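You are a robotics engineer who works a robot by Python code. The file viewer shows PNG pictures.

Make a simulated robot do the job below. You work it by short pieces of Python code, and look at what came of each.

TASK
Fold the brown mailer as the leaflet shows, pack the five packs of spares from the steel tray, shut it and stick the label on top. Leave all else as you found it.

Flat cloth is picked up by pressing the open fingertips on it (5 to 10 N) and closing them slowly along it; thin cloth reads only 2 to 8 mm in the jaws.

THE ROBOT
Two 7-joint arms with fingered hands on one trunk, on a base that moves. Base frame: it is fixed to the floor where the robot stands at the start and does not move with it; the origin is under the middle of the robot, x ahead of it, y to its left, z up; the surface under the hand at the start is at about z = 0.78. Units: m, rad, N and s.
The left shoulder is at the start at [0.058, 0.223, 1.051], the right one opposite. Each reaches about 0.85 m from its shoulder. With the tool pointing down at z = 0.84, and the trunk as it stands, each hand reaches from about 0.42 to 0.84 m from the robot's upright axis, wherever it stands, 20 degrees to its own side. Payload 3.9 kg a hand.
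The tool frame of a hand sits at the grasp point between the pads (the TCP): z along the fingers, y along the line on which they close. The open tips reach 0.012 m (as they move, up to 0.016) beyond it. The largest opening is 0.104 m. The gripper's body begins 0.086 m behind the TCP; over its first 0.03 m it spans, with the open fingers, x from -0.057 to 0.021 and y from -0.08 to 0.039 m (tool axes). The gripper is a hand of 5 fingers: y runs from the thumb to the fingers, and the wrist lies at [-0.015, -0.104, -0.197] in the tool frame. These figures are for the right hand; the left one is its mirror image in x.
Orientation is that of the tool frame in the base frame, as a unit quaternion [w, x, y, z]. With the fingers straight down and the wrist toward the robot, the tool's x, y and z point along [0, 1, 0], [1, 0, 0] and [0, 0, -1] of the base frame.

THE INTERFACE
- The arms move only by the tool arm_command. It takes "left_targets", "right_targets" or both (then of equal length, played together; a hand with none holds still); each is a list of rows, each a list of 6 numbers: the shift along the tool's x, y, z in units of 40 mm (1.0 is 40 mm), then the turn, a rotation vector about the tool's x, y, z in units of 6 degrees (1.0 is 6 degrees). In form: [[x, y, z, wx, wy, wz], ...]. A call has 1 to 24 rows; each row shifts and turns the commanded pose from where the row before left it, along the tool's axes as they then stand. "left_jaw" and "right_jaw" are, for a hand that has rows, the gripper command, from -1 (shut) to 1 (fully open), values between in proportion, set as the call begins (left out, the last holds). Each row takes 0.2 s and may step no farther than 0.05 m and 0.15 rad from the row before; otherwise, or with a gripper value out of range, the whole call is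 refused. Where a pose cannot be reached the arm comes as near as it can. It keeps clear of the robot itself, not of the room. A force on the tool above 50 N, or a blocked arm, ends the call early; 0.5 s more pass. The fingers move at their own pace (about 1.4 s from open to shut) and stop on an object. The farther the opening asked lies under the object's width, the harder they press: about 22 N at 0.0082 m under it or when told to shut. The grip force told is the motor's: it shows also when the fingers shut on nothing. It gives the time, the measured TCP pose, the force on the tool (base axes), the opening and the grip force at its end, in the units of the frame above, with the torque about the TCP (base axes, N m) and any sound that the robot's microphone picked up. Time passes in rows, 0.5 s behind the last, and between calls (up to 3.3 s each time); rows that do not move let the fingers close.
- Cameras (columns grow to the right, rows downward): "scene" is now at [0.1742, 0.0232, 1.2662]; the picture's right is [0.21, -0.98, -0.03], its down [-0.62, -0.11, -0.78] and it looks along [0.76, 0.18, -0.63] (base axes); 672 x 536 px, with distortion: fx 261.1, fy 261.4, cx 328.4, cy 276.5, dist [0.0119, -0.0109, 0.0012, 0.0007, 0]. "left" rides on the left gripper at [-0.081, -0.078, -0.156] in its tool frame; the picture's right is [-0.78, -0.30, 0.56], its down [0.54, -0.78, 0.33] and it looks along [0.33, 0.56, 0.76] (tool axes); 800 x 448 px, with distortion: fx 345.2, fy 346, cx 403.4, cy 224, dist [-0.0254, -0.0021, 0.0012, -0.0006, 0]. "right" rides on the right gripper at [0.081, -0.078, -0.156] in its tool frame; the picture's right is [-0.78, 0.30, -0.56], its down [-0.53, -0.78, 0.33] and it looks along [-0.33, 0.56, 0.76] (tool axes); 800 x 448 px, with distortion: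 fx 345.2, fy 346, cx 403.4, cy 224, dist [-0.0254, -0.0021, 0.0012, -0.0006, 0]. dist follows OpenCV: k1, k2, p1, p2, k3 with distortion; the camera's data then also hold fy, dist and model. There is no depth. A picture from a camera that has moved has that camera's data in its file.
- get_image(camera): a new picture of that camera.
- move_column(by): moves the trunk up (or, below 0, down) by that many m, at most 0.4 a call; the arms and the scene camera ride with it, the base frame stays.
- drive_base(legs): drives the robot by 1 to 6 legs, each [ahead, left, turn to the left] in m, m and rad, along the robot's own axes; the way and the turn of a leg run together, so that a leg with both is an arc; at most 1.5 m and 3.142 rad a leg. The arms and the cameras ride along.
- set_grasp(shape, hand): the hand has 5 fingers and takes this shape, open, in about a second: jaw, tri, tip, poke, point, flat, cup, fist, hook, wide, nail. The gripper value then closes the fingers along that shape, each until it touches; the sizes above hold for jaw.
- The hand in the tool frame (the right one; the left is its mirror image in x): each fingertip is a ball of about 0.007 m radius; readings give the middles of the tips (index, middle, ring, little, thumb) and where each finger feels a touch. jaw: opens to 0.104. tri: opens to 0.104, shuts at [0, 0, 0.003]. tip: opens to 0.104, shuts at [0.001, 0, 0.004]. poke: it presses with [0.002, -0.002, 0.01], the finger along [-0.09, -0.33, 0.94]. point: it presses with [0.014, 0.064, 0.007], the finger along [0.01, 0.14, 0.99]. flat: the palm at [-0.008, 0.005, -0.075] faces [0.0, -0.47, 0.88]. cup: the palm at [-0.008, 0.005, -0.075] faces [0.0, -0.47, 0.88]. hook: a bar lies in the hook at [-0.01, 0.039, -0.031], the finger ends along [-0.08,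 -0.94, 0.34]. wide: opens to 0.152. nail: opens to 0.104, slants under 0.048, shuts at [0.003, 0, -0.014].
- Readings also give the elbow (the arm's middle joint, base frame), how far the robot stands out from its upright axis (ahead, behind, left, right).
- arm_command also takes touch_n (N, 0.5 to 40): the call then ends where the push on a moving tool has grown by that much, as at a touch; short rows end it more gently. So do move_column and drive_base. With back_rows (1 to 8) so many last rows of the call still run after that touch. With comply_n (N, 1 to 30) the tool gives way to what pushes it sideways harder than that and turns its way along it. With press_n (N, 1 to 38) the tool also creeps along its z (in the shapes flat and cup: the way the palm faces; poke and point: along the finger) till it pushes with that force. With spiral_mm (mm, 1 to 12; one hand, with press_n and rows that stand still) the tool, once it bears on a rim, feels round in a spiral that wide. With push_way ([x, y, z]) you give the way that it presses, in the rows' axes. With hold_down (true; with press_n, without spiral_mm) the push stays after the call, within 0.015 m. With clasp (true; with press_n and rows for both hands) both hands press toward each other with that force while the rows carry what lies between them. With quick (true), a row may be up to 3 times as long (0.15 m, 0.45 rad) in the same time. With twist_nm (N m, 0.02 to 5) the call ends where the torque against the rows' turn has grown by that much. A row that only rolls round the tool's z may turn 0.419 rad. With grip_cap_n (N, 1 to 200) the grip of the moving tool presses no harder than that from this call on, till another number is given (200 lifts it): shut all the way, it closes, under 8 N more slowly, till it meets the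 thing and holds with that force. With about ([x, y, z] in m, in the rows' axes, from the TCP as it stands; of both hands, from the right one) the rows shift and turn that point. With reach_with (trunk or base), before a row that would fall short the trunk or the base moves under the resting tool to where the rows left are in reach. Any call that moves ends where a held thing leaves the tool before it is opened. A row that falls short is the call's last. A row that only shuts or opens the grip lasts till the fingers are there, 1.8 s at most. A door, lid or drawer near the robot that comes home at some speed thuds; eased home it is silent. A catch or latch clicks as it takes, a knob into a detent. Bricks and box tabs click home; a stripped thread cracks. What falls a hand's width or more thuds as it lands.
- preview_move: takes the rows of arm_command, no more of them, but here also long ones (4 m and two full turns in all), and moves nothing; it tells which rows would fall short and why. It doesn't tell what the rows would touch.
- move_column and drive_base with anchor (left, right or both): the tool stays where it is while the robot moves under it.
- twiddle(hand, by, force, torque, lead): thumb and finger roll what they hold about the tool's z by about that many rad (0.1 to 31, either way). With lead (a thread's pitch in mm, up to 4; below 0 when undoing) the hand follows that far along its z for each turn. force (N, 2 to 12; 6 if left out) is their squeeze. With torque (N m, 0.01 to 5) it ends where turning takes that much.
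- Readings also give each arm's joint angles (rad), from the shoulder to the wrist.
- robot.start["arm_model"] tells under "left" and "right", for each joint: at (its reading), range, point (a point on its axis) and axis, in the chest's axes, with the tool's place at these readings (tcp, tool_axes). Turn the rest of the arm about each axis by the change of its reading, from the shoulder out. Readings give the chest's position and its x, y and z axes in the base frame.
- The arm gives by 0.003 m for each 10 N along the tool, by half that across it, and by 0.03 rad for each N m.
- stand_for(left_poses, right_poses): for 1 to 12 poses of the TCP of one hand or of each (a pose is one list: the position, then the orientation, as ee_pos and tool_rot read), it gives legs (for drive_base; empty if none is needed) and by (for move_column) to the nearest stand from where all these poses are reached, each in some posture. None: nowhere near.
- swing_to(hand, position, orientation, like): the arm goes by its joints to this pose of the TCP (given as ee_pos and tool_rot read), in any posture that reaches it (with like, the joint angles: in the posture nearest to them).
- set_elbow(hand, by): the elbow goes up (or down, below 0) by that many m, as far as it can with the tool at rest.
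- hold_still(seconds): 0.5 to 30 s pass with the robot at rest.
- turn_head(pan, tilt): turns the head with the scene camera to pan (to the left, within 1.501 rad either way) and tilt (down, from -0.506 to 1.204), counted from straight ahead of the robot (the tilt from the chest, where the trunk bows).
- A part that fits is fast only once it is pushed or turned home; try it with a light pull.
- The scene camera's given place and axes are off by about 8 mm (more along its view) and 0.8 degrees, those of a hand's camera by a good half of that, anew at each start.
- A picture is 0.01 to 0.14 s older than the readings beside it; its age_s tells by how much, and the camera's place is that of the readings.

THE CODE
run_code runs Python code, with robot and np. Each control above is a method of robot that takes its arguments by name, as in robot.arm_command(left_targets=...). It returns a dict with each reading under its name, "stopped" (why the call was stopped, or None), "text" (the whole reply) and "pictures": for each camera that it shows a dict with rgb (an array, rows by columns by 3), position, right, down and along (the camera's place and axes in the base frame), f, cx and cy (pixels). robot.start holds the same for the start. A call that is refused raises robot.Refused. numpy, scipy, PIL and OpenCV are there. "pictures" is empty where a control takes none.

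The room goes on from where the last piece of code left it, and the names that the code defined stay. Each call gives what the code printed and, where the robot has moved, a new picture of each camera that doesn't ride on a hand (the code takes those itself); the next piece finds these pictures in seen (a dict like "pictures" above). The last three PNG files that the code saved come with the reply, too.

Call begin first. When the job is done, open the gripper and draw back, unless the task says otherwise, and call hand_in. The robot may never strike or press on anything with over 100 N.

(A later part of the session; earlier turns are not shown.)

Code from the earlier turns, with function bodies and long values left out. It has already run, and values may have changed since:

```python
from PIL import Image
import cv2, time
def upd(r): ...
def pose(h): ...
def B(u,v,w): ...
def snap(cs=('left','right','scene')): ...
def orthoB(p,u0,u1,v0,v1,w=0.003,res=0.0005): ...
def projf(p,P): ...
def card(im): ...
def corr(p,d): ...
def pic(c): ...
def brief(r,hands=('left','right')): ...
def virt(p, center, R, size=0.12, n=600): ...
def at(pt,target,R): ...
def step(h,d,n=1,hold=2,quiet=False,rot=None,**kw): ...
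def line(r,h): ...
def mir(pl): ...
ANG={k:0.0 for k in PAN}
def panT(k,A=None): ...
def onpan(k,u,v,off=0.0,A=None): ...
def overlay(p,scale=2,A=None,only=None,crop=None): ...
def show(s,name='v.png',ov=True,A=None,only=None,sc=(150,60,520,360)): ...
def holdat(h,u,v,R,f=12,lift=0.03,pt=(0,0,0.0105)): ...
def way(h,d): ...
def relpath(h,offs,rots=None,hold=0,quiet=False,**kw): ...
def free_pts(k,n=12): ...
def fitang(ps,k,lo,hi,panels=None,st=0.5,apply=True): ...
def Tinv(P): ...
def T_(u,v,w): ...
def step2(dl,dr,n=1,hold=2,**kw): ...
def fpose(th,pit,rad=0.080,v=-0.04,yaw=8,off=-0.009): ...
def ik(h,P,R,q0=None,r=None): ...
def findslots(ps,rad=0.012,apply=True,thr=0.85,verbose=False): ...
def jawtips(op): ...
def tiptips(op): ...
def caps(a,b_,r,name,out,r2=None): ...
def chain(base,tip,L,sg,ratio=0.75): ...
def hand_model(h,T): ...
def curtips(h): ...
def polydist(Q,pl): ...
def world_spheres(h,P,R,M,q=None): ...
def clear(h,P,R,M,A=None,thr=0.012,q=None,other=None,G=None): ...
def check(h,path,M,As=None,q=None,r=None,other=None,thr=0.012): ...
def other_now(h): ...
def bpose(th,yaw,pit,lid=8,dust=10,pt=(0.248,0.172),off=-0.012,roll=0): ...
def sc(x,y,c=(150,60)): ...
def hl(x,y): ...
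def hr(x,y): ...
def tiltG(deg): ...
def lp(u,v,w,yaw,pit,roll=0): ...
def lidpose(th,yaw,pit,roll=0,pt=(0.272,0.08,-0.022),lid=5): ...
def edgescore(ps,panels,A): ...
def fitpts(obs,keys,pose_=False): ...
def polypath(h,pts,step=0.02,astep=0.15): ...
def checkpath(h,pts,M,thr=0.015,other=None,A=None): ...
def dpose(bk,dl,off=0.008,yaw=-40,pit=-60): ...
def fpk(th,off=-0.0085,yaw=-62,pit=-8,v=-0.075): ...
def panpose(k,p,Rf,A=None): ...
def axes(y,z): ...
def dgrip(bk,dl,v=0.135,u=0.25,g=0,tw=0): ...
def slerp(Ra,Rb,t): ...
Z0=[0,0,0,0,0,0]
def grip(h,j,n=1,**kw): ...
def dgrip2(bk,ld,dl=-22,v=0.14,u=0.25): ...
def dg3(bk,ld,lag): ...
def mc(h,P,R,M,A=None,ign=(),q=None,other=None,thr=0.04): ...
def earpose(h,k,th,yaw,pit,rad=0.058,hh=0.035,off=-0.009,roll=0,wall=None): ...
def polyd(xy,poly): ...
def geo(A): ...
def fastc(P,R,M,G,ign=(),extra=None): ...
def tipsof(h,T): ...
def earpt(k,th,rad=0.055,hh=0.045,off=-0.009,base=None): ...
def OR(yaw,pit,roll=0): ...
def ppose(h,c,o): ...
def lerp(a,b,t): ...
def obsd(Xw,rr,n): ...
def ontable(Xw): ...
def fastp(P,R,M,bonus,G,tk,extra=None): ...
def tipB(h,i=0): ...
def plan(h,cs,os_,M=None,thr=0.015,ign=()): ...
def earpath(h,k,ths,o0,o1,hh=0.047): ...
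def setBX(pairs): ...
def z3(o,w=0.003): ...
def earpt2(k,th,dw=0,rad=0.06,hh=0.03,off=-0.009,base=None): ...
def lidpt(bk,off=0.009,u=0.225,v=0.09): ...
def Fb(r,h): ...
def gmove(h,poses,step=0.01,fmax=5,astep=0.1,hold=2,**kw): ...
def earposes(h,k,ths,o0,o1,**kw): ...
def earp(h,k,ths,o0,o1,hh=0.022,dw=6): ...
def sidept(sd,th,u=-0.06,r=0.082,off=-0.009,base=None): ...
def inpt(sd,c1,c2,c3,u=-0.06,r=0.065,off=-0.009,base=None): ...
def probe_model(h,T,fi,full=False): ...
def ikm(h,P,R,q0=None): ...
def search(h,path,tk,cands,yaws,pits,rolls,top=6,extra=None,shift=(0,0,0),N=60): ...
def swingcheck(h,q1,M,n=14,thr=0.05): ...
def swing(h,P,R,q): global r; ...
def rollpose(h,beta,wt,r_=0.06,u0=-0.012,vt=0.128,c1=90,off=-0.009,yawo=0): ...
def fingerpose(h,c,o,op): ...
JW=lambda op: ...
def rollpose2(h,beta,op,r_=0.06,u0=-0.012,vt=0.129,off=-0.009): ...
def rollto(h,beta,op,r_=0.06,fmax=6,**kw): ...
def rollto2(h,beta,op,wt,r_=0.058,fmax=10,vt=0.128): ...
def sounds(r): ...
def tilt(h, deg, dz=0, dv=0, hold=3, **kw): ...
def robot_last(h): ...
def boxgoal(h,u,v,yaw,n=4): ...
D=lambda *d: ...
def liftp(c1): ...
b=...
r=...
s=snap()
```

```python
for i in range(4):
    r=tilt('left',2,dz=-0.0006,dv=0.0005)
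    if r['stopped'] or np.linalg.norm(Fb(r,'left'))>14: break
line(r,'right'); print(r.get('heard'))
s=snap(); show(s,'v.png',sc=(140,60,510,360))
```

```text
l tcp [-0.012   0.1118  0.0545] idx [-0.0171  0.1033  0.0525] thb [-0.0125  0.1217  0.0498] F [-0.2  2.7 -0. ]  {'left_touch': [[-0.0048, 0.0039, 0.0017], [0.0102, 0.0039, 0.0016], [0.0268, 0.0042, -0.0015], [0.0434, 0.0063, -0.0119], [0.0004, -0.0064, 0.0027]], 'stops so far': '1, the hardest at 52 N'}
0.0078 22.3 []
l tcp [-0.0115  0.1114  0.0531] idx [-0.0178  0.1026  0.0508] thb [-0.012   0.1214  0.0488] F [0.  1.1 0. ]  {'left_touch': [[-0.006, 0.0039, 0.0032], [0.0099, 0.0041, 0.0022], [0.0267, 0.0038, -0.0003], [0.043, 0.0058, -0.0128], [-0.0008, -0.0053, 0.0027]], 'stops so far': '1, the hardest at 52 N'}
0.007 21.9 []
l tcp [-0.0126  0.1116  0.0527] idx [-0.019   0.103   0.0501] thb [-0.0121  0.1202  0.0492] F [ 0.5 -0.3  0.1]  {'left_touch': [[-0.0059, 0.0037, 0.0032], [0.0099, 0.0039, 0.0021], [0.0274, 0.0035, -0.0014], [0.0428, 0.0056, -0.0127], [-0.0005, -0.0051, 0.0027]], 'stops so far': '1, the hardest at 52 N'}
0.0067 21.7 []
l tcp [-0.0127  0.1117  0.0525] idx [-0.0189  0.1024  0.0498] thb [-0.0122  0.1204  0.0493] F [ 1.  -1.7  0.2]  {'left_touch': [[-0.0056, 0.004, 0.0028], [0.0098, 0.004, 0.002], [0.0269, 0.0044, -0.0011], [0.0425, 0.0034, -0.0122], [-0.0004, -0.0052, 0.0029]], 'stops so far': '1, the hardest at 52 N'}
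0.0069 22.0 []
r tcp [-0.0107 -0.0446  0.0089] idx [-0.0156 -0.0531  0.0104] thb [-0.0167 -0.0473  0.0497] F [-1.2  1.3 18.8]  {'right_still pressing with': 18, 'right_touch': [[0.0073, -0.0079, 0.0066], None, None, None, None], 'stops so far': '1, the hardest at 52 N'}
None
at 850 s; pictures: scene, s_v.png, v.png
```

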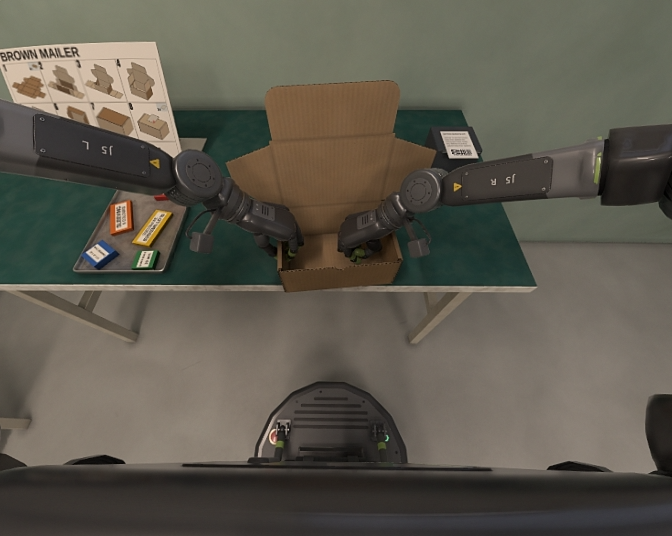

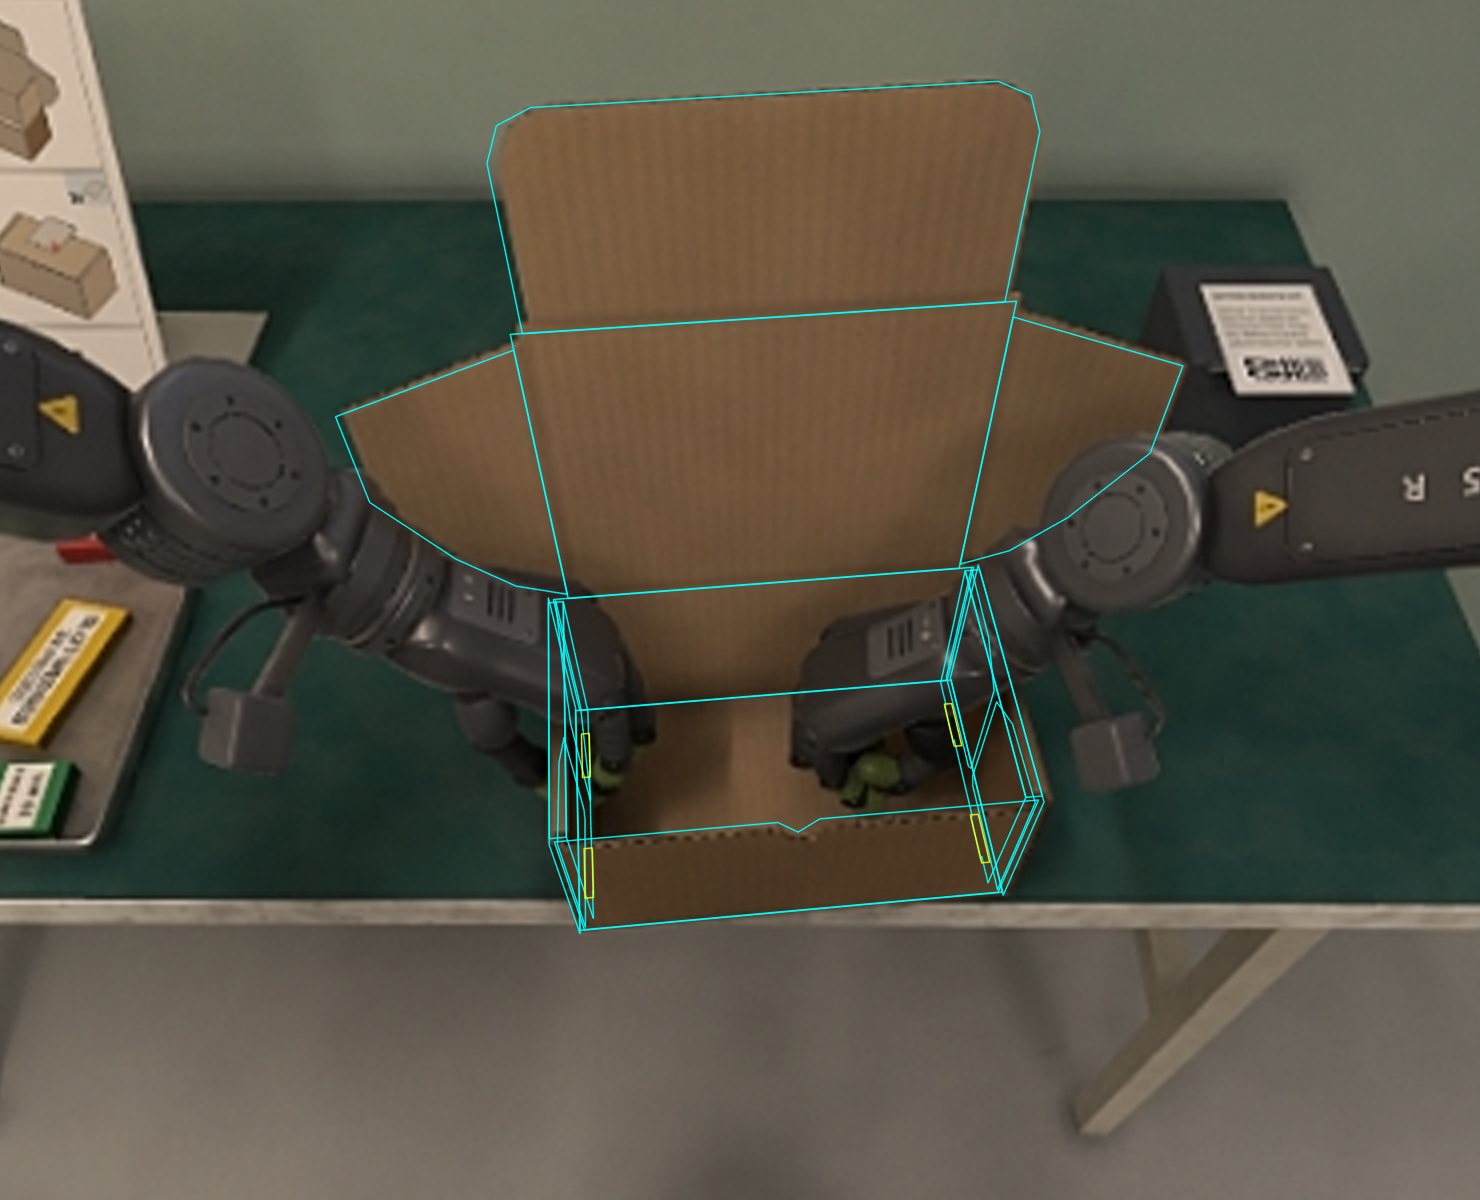

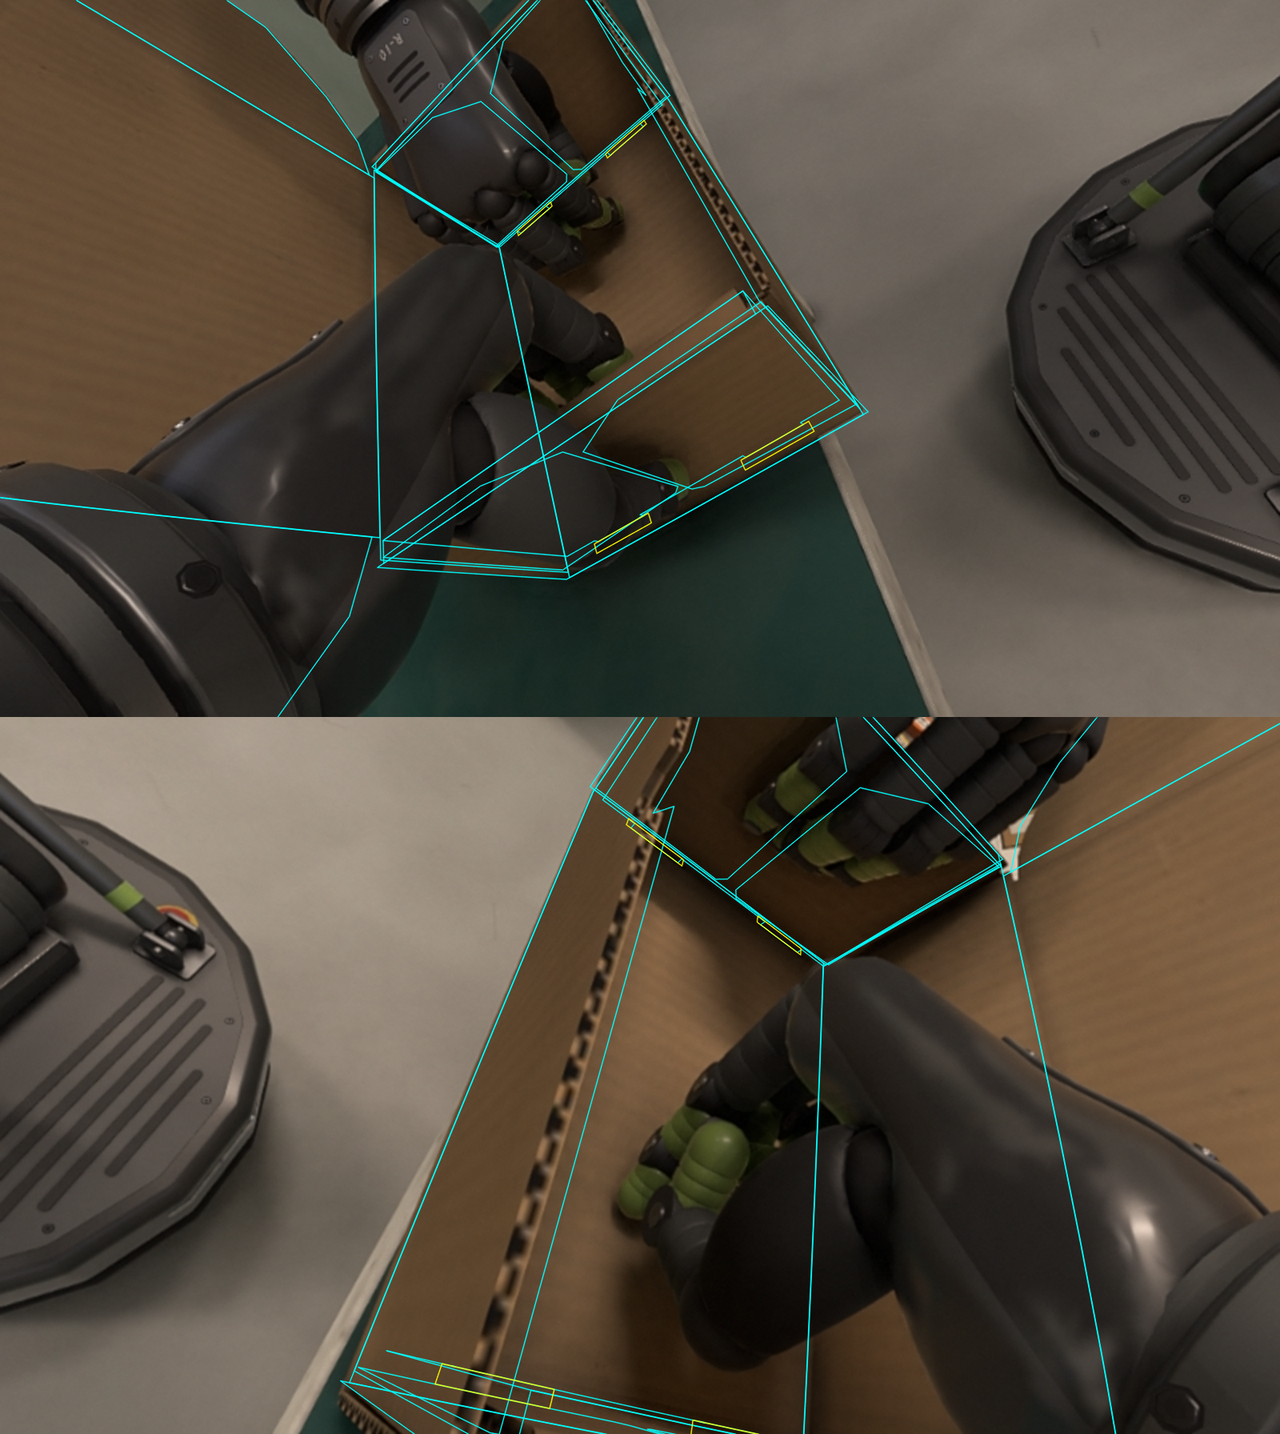

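```python
r=step('left',(0,0.0015,0),n=1,hold=3); print(r['left_opening'],sounds(r))
r=grip('left',JW(0.02),n=5); print(r['left_opening'],r['left_finger_force'],sounds(r))
s=snap(); show(s,'v.png',sc=(140,60,510,360))
```

```text
l tcp [-0.0128  0.1119  0.0526] idx [-0.019   0.1026  0.0499] thb [-0.0123  0.1206  0.0494] F [ 2.  -4.   0.5]  {'left_touch': [[-0.0064, 0.004, 0.0035], [0.0111, 0.0037, 0.0027], [0.0266, 0.0041, -0.001], [0.0426, 0.0034, -0.0119], [0.0, -0.005, 0.0025]], 'stops so far': '1, the hardest at 52 N'}
0.0062 []
l tcp [-0.0131  0.1121  0.0523] idx [-0.0185  0.0938  0.0496] thb [-0.0137  0.13    0.0489] F [ 0.3 -0.5 -0.3]  {'stops so far': '1, the hardest at 52 N'}
None None None
0.0204 0.0 []
at 854 s; pictures: scene, s_v.png, v.png
```

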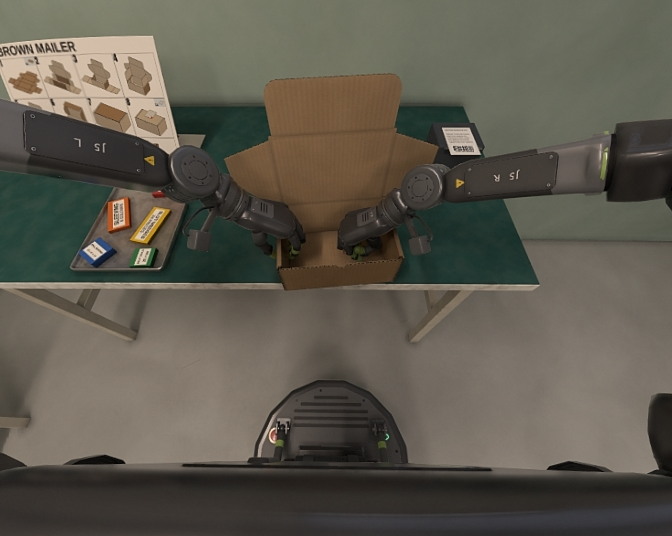

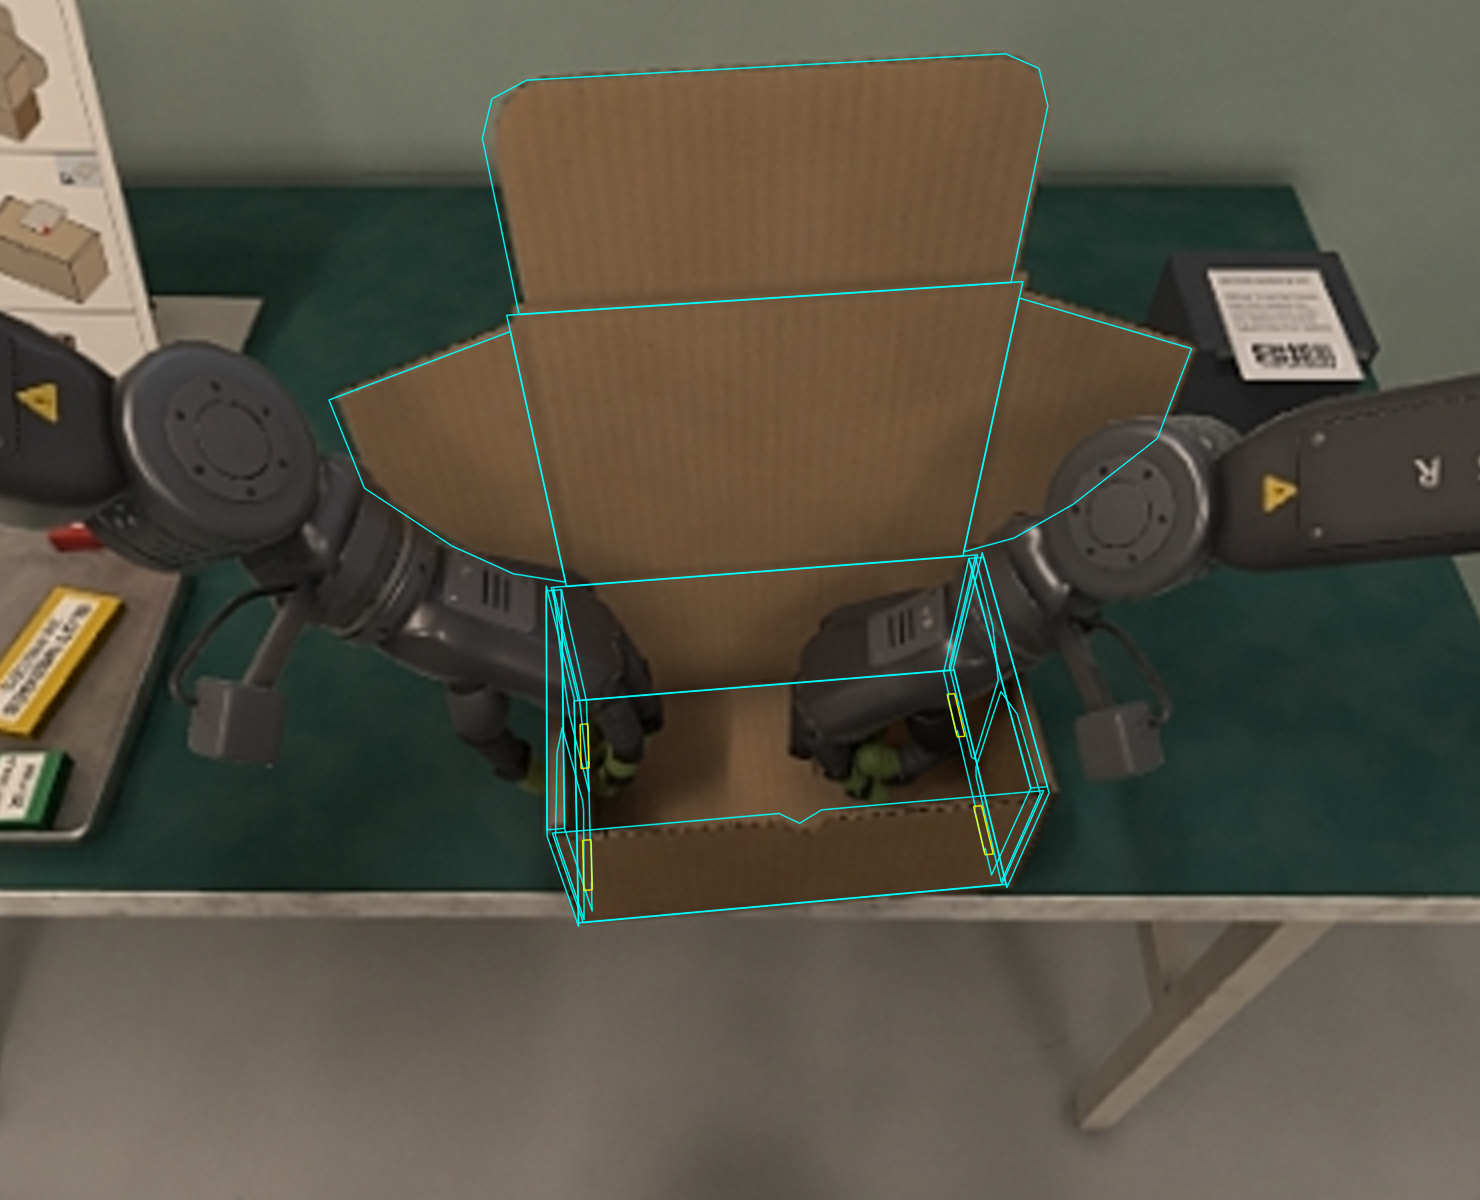

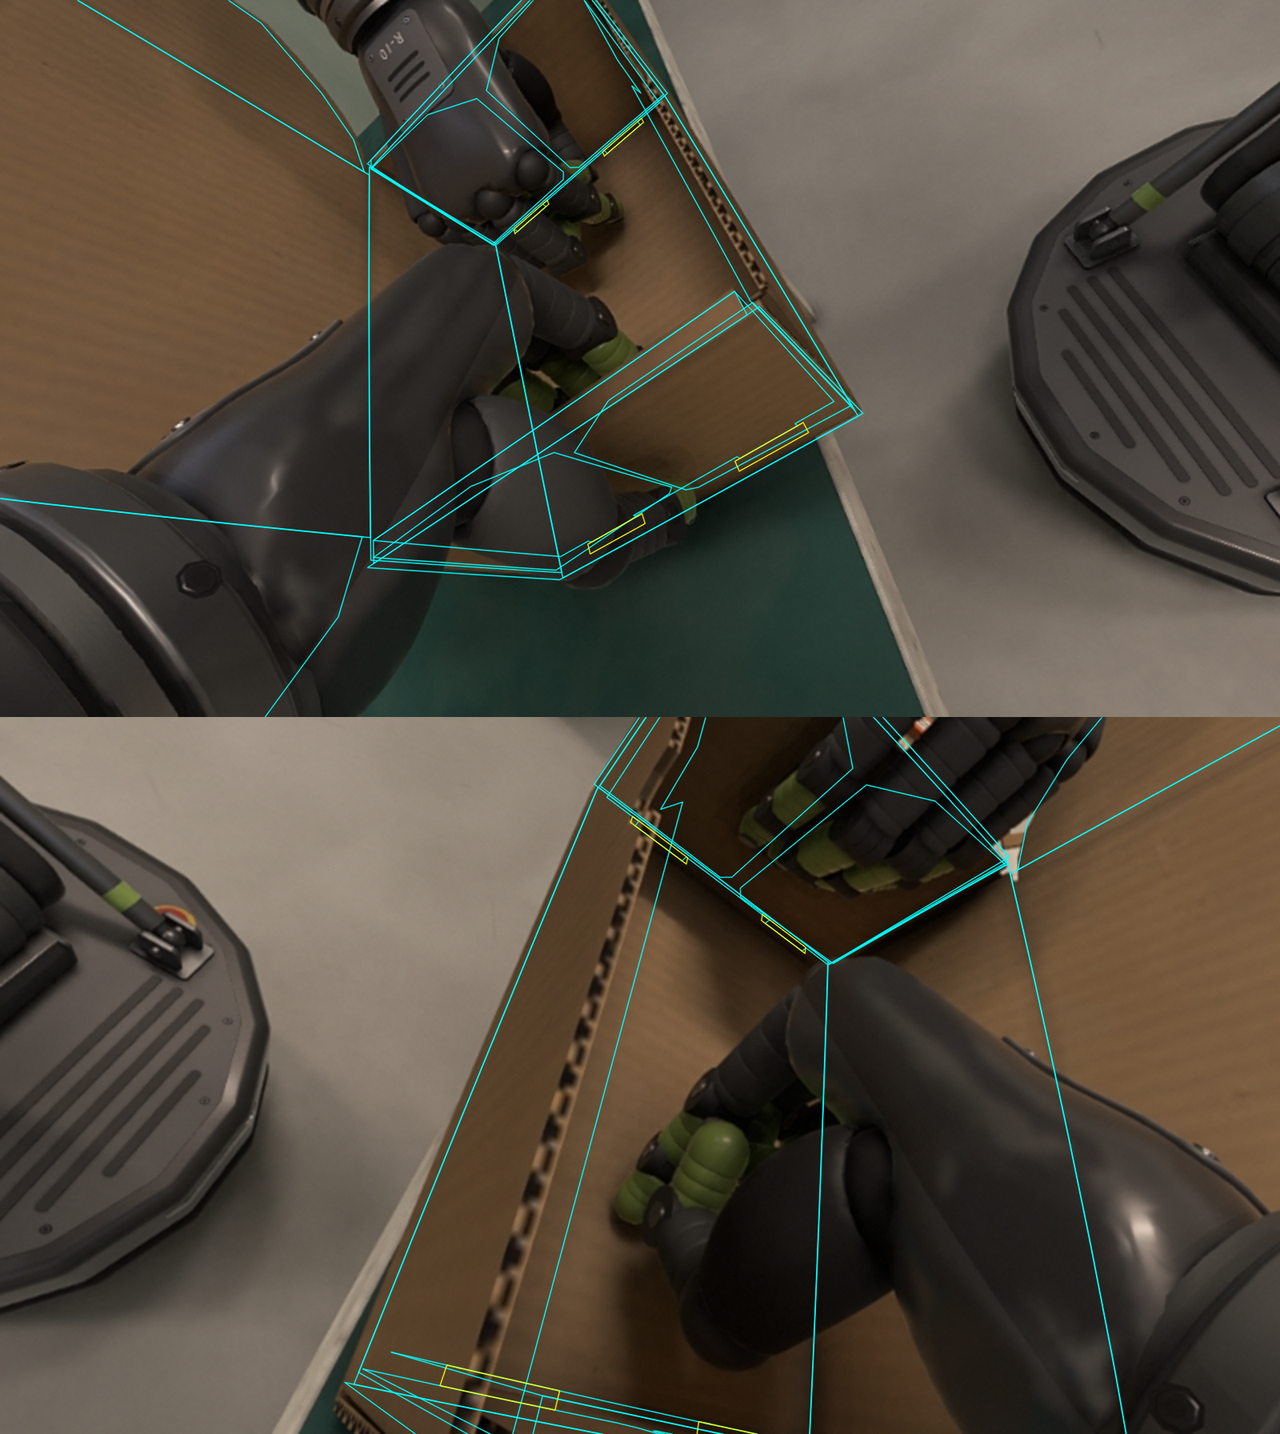

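```python
print(r['text'][-600:])
def zoom(p,crop,k=5,g=0.55,name=None,gain=1.0):
    im=p['rgb'][crop[1]:crop[3],crop[0]:crop[2]].astype('f4')/255
    im=np.clip((im*gain)**g,0,1)
    im=cv2.resize((im*255).astype('u1'),None,fx=k,fy=k,interpolation=cv2.INTER_CUBIC)
    if name: Image.fromarray(im).save(name)
    return im
def avgpic(c,n=6):
    ps=[pic(c) for i in range(n)]; p=dict(ps[0]); p['cam']=c; p['rgb']=np.mean([x['rgb'].astype('f4') for x in ps],0); return p
pr=avgpic('right'); pl=avgpic('left')
zoom(pr,(370,20,560,190),7,0.5,'a.png',2.0); zoom(pl,(280,20,470,190),7,0.5,'b.png',2.0); None
```

```text
-0.0614], [0.0054, -0.0034, -0.0408]]
right_touch: [[0.0068, -0.0102, 0.0059], -, -, -, -]
right_joint angles: [1.831, 0.541, -2.192, 1.712, -0.92, 0.487, 2.26]
right_elbow: [0.1911, -0.1052, 1.1422]
left joints allow a turn about the tool's z of: [5.585, -0.175]
trunk travel left (down, up): [-0.227, 0.164]
robot x, y, heading: [-0.0609, 0.3232, -0.173]
stands out: [0.516, 0.404, 0.483, 0.455]
chest position: [-0.0663, 0.325, 1.1116]
chest axes: [[0.9806, -0.17, -0.0977], [0.1708, 0.9853, -0.0008], [0.0964, -0.0159, 0.9952]]
head pan, tilt: [0.002, 0.949]
stops so far: 1, the hardest at 52 N
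at 854 s; pictures: a.png, b.png
```

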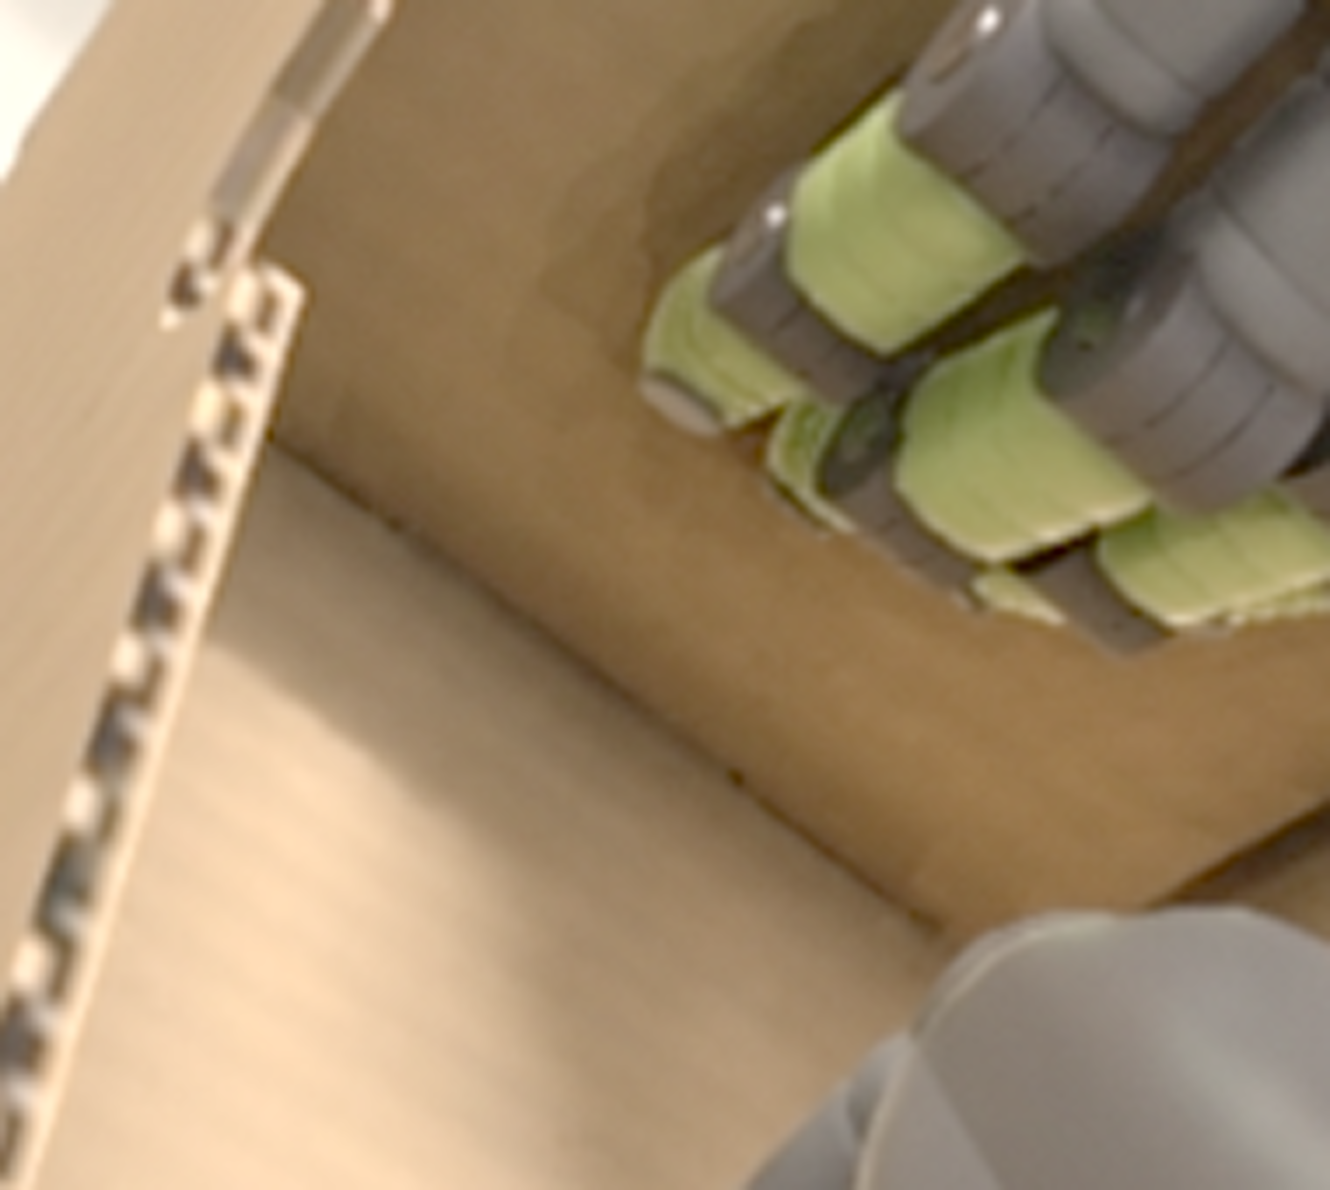

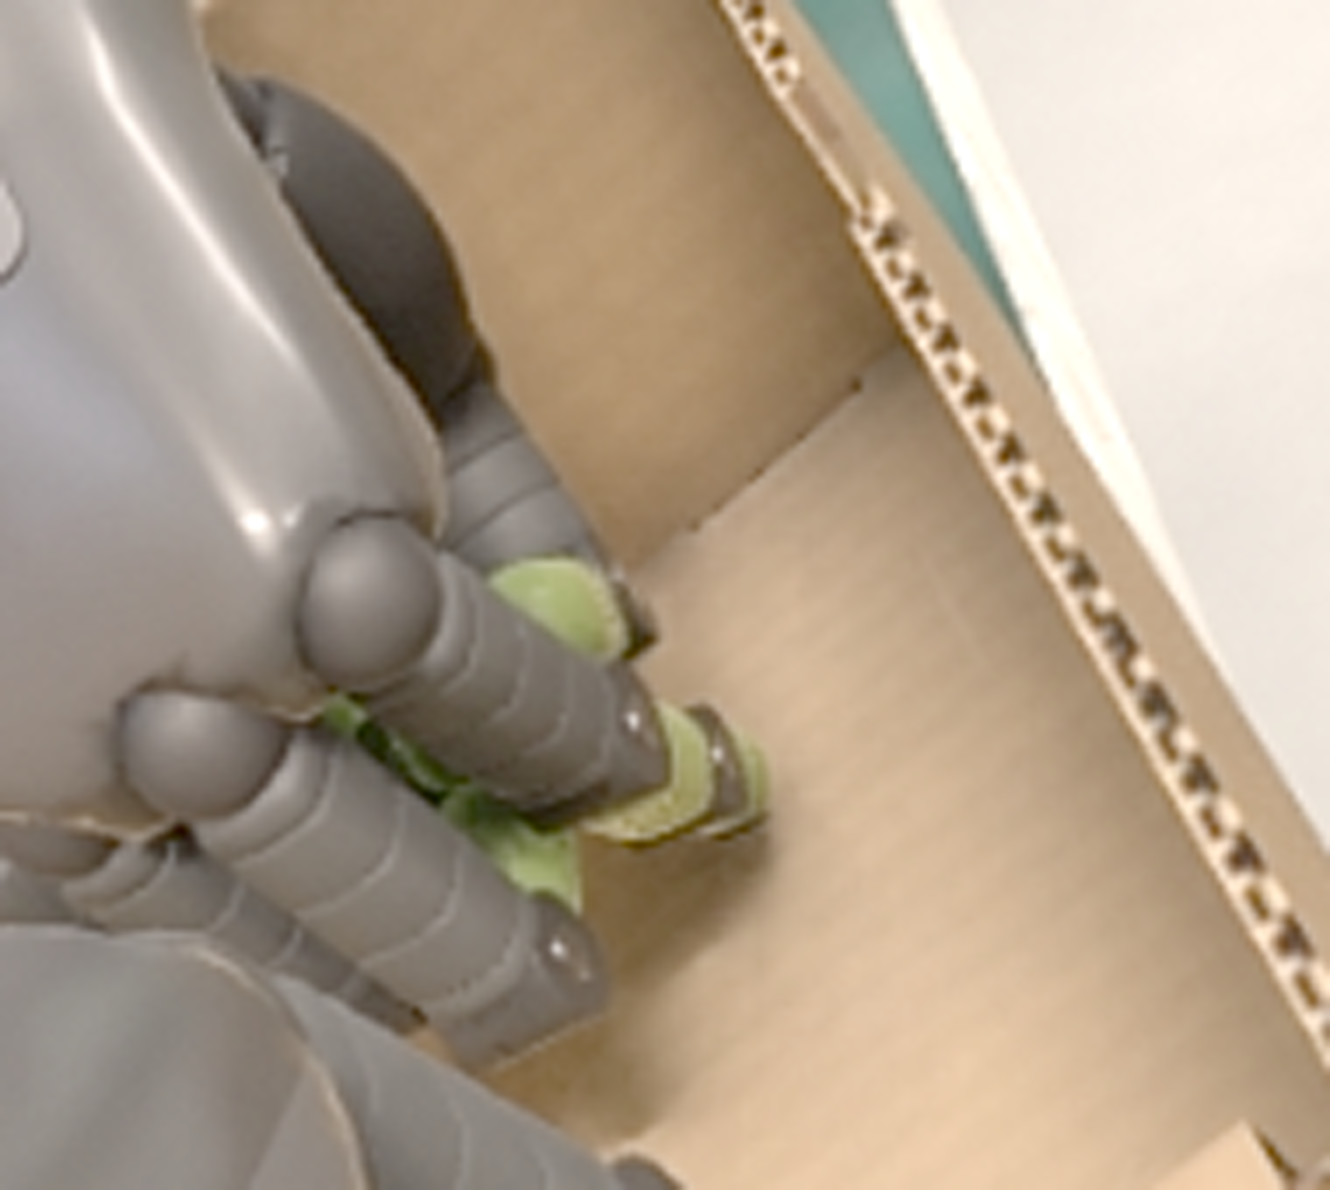

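```python
P,R=pose('left'); R=OR(-90,-3)
r=gmove('left',[(B(-0.012,0.112,0.125),R)],fmax=3,step=0.015); print(sounds(r))
r=grip('left',-1,n=3); print(sounds(r))
s=snap(); show(s,'v.png',sc=(140,60,510,360))
pr=avgpic('right'); zoom(pr,(370,0,660,190),5,0.5,'a.png',2.0); None
```

```text
ok  idx [-0.0181  0.0956  0.1231] thb [-0.013  0.132  0.121] Fbox [ 0.3  0.7 -0.9] touch [] []
[]
l tcp [-0.0128  0.1139  0.1253] idx [-0.0216  0.1131  0.1254] thb [-0.0126  0.101   0.1308] F [ 0.  -0.1  0.1]  {'stops so far': '1, the hardest at 52 N'}
None None None
[]
at 860 s; pictures: scene, s_v.png, v.png, a.png
```

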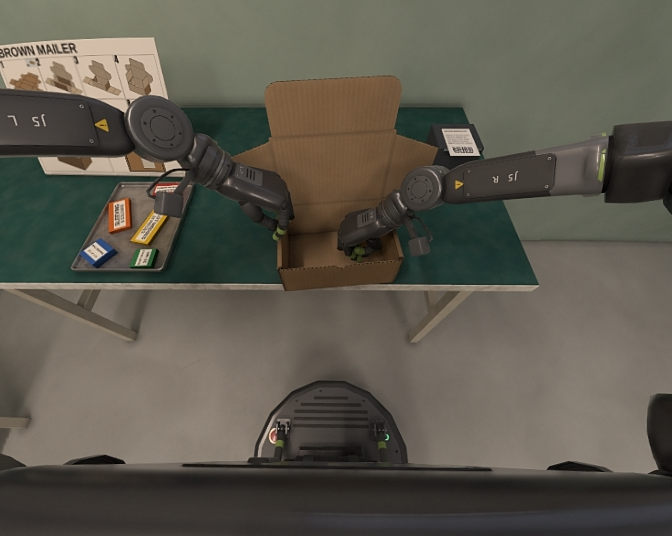

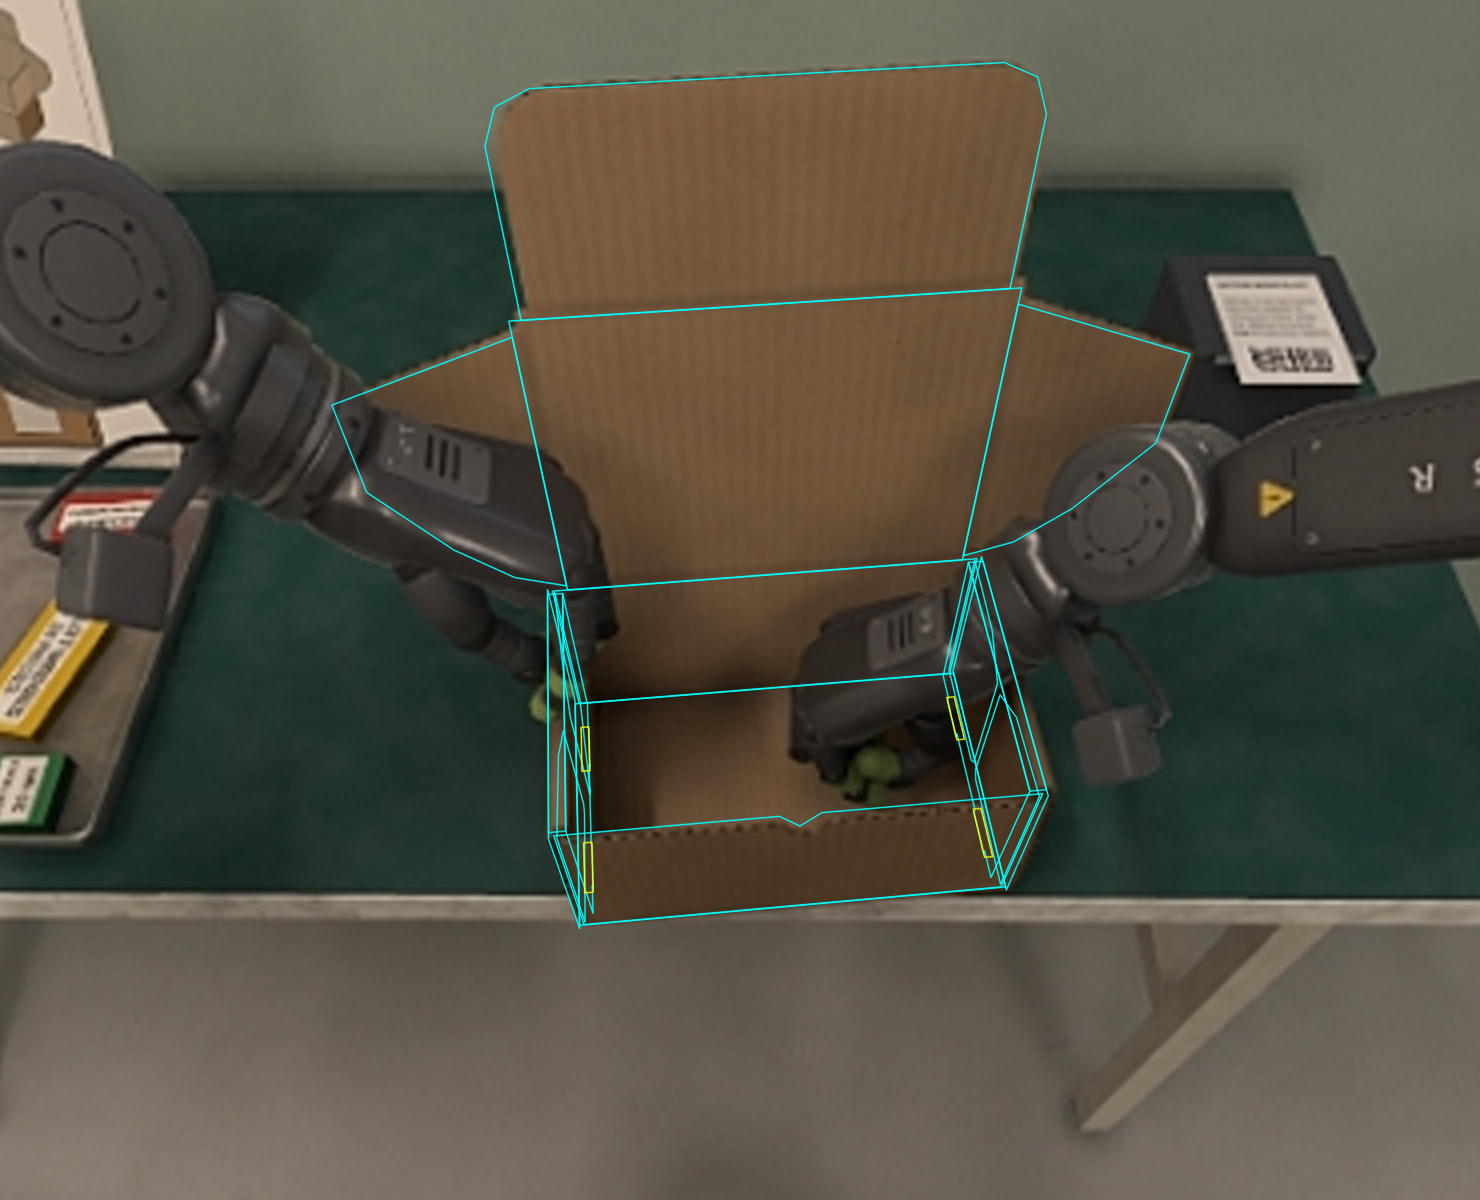

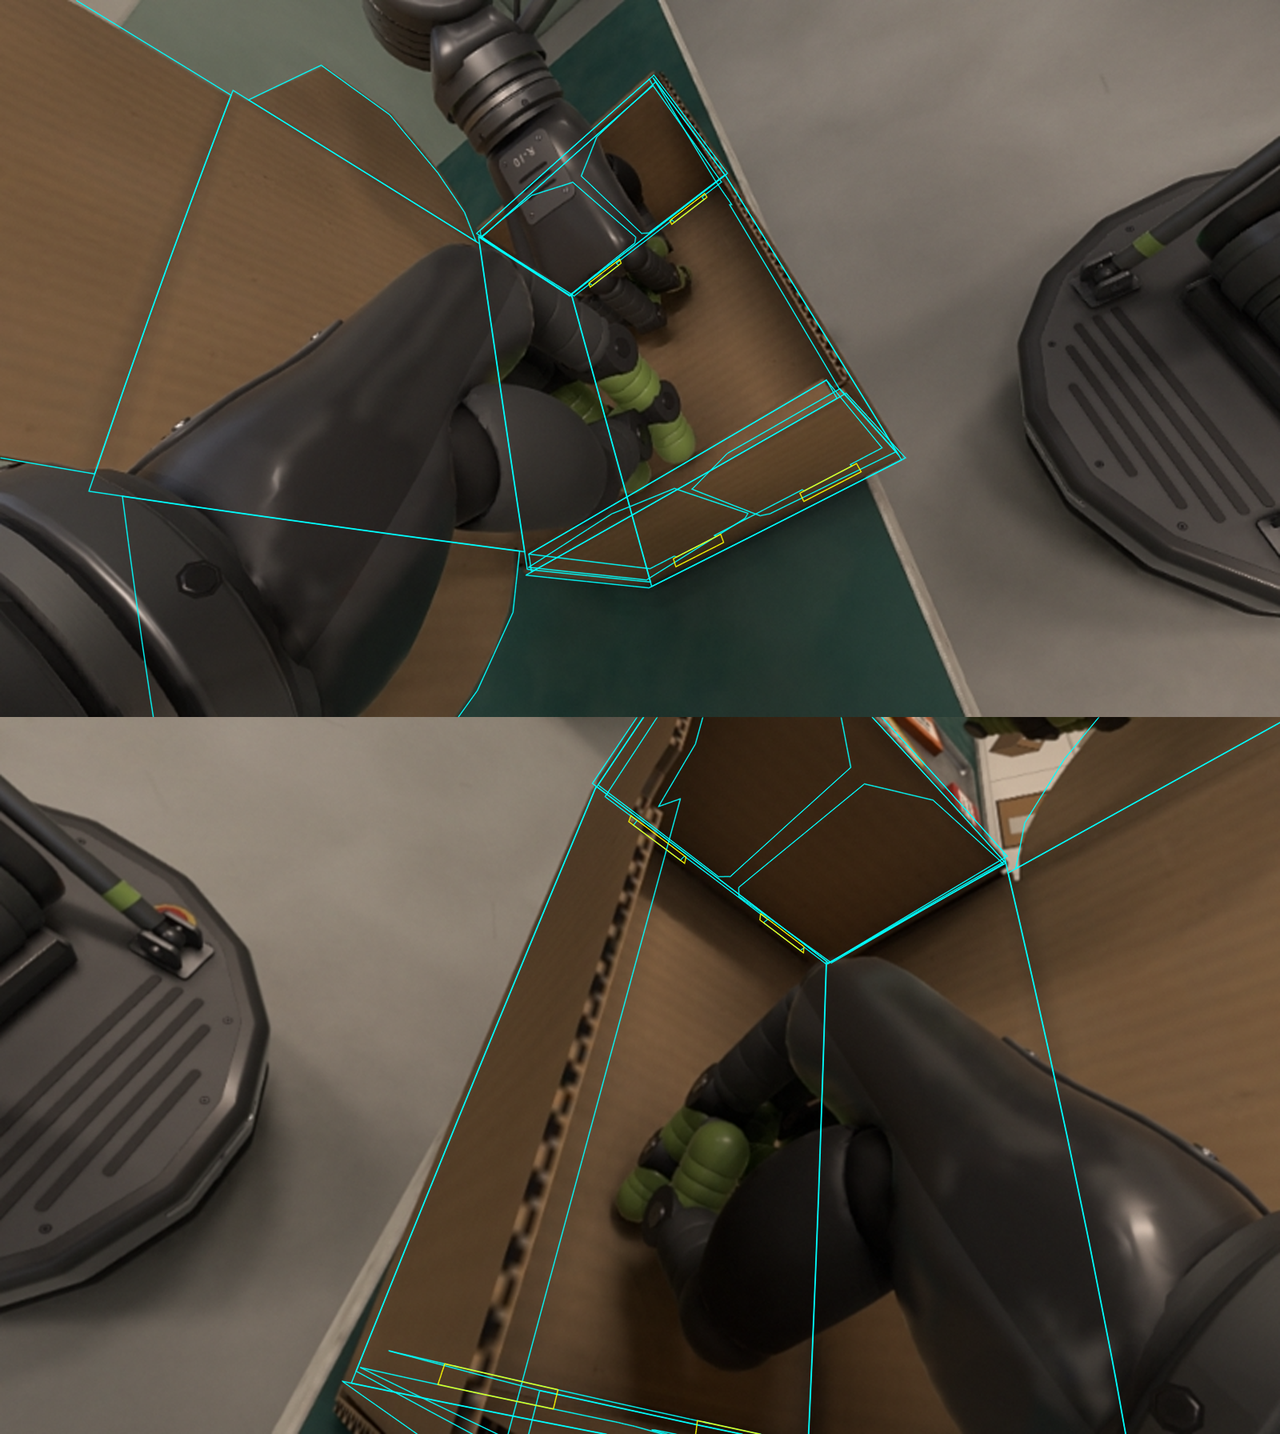

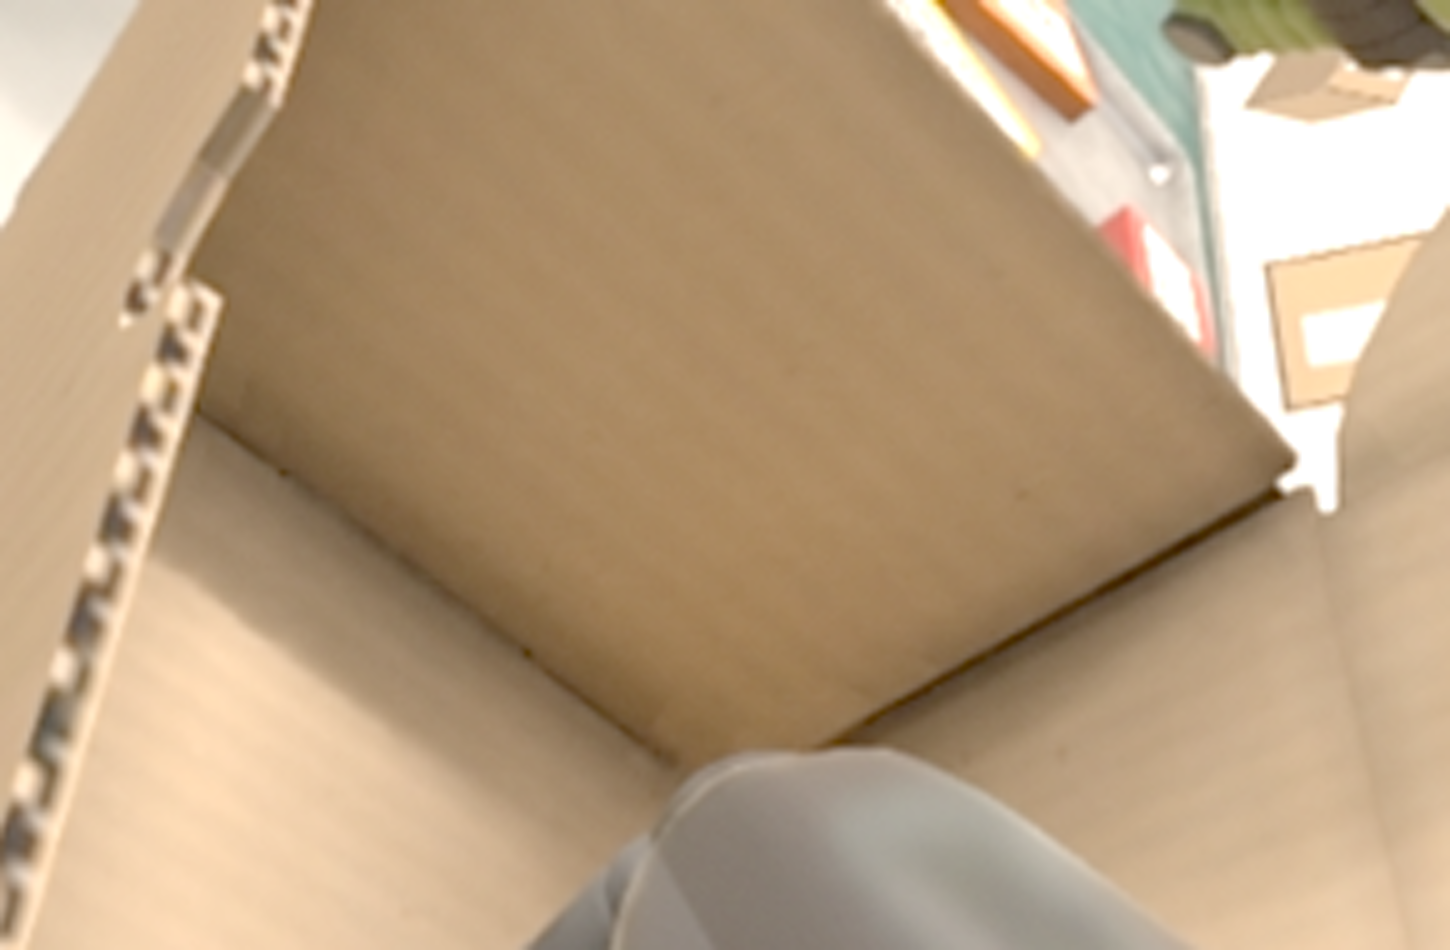

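```python
r=grip('left',JW(0.02),n=3); r=grip('left',JW(0.003),n=3); print(np.round(r['left_fingertips'],4))
R=OR(-90,-3)
r=gmove('left',[(B(-0.012,0.1165,0.12),R),(B(-0.012,0.1165,0.100),R)],fmax=3,step=0.004); print(sounds(r))
r=upd(robot.arm_command(left_targets=[Z0]*8,press_n=9)); line(r,'left'); print(sounds(r))
```

```text
l tcp [-0.0126  0.1136  0.1255] idx [-0.0189  0.0964  0.1218] thb [-0.012   0.1317  0.1218] F [-0.1 -0.  -0.4]  {'stops so far': '1, the hardest at 52 N'}
None None None
l tcp [-0.0127  0.1138  0.1256] idx [-0.0186  0.1051  0.1216] thb [-0.0123  0.1244  0.1223] F [-0.1  0.1 -0.1]  {'stops so far': '1, the hardest at 52 N'}
None None None
[[-0.0059  0.0085  0.0044]
 [ 0.0103  0.0079  0.0036]
 [ 0.0271  0.0088  0.0002]
 [ 0.0416  0.0114 -0.012 ]
 [ 0.0003 -0.0108  0.0028]]
stop stopped in row 7 (left hand): the force on the tool changed by as much as was asked; the commanded pose now lies on the row's line, as far along as the tool got idx [-0.0172  0.1072  0.1068] thb [-0.011  0.125  0.107] Fbox [-0.1 -0.7  1.1] touch [1] ['heard: click, click']
['heard: click, click']
l tcp [-0.01    0.1157  0.109 ] idx [-0.0159  0.1064  0.1051] thb [-0.0095  0.1248  0.1055] F [-0.4 -0.6  7.9]  {'left_touch': [None, [0.0074, 0.0057, 0.0097], None, None, None], 'stops so far': '1, the hardest at 52 N'}
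[]
at 868 s; pictures: scene
```

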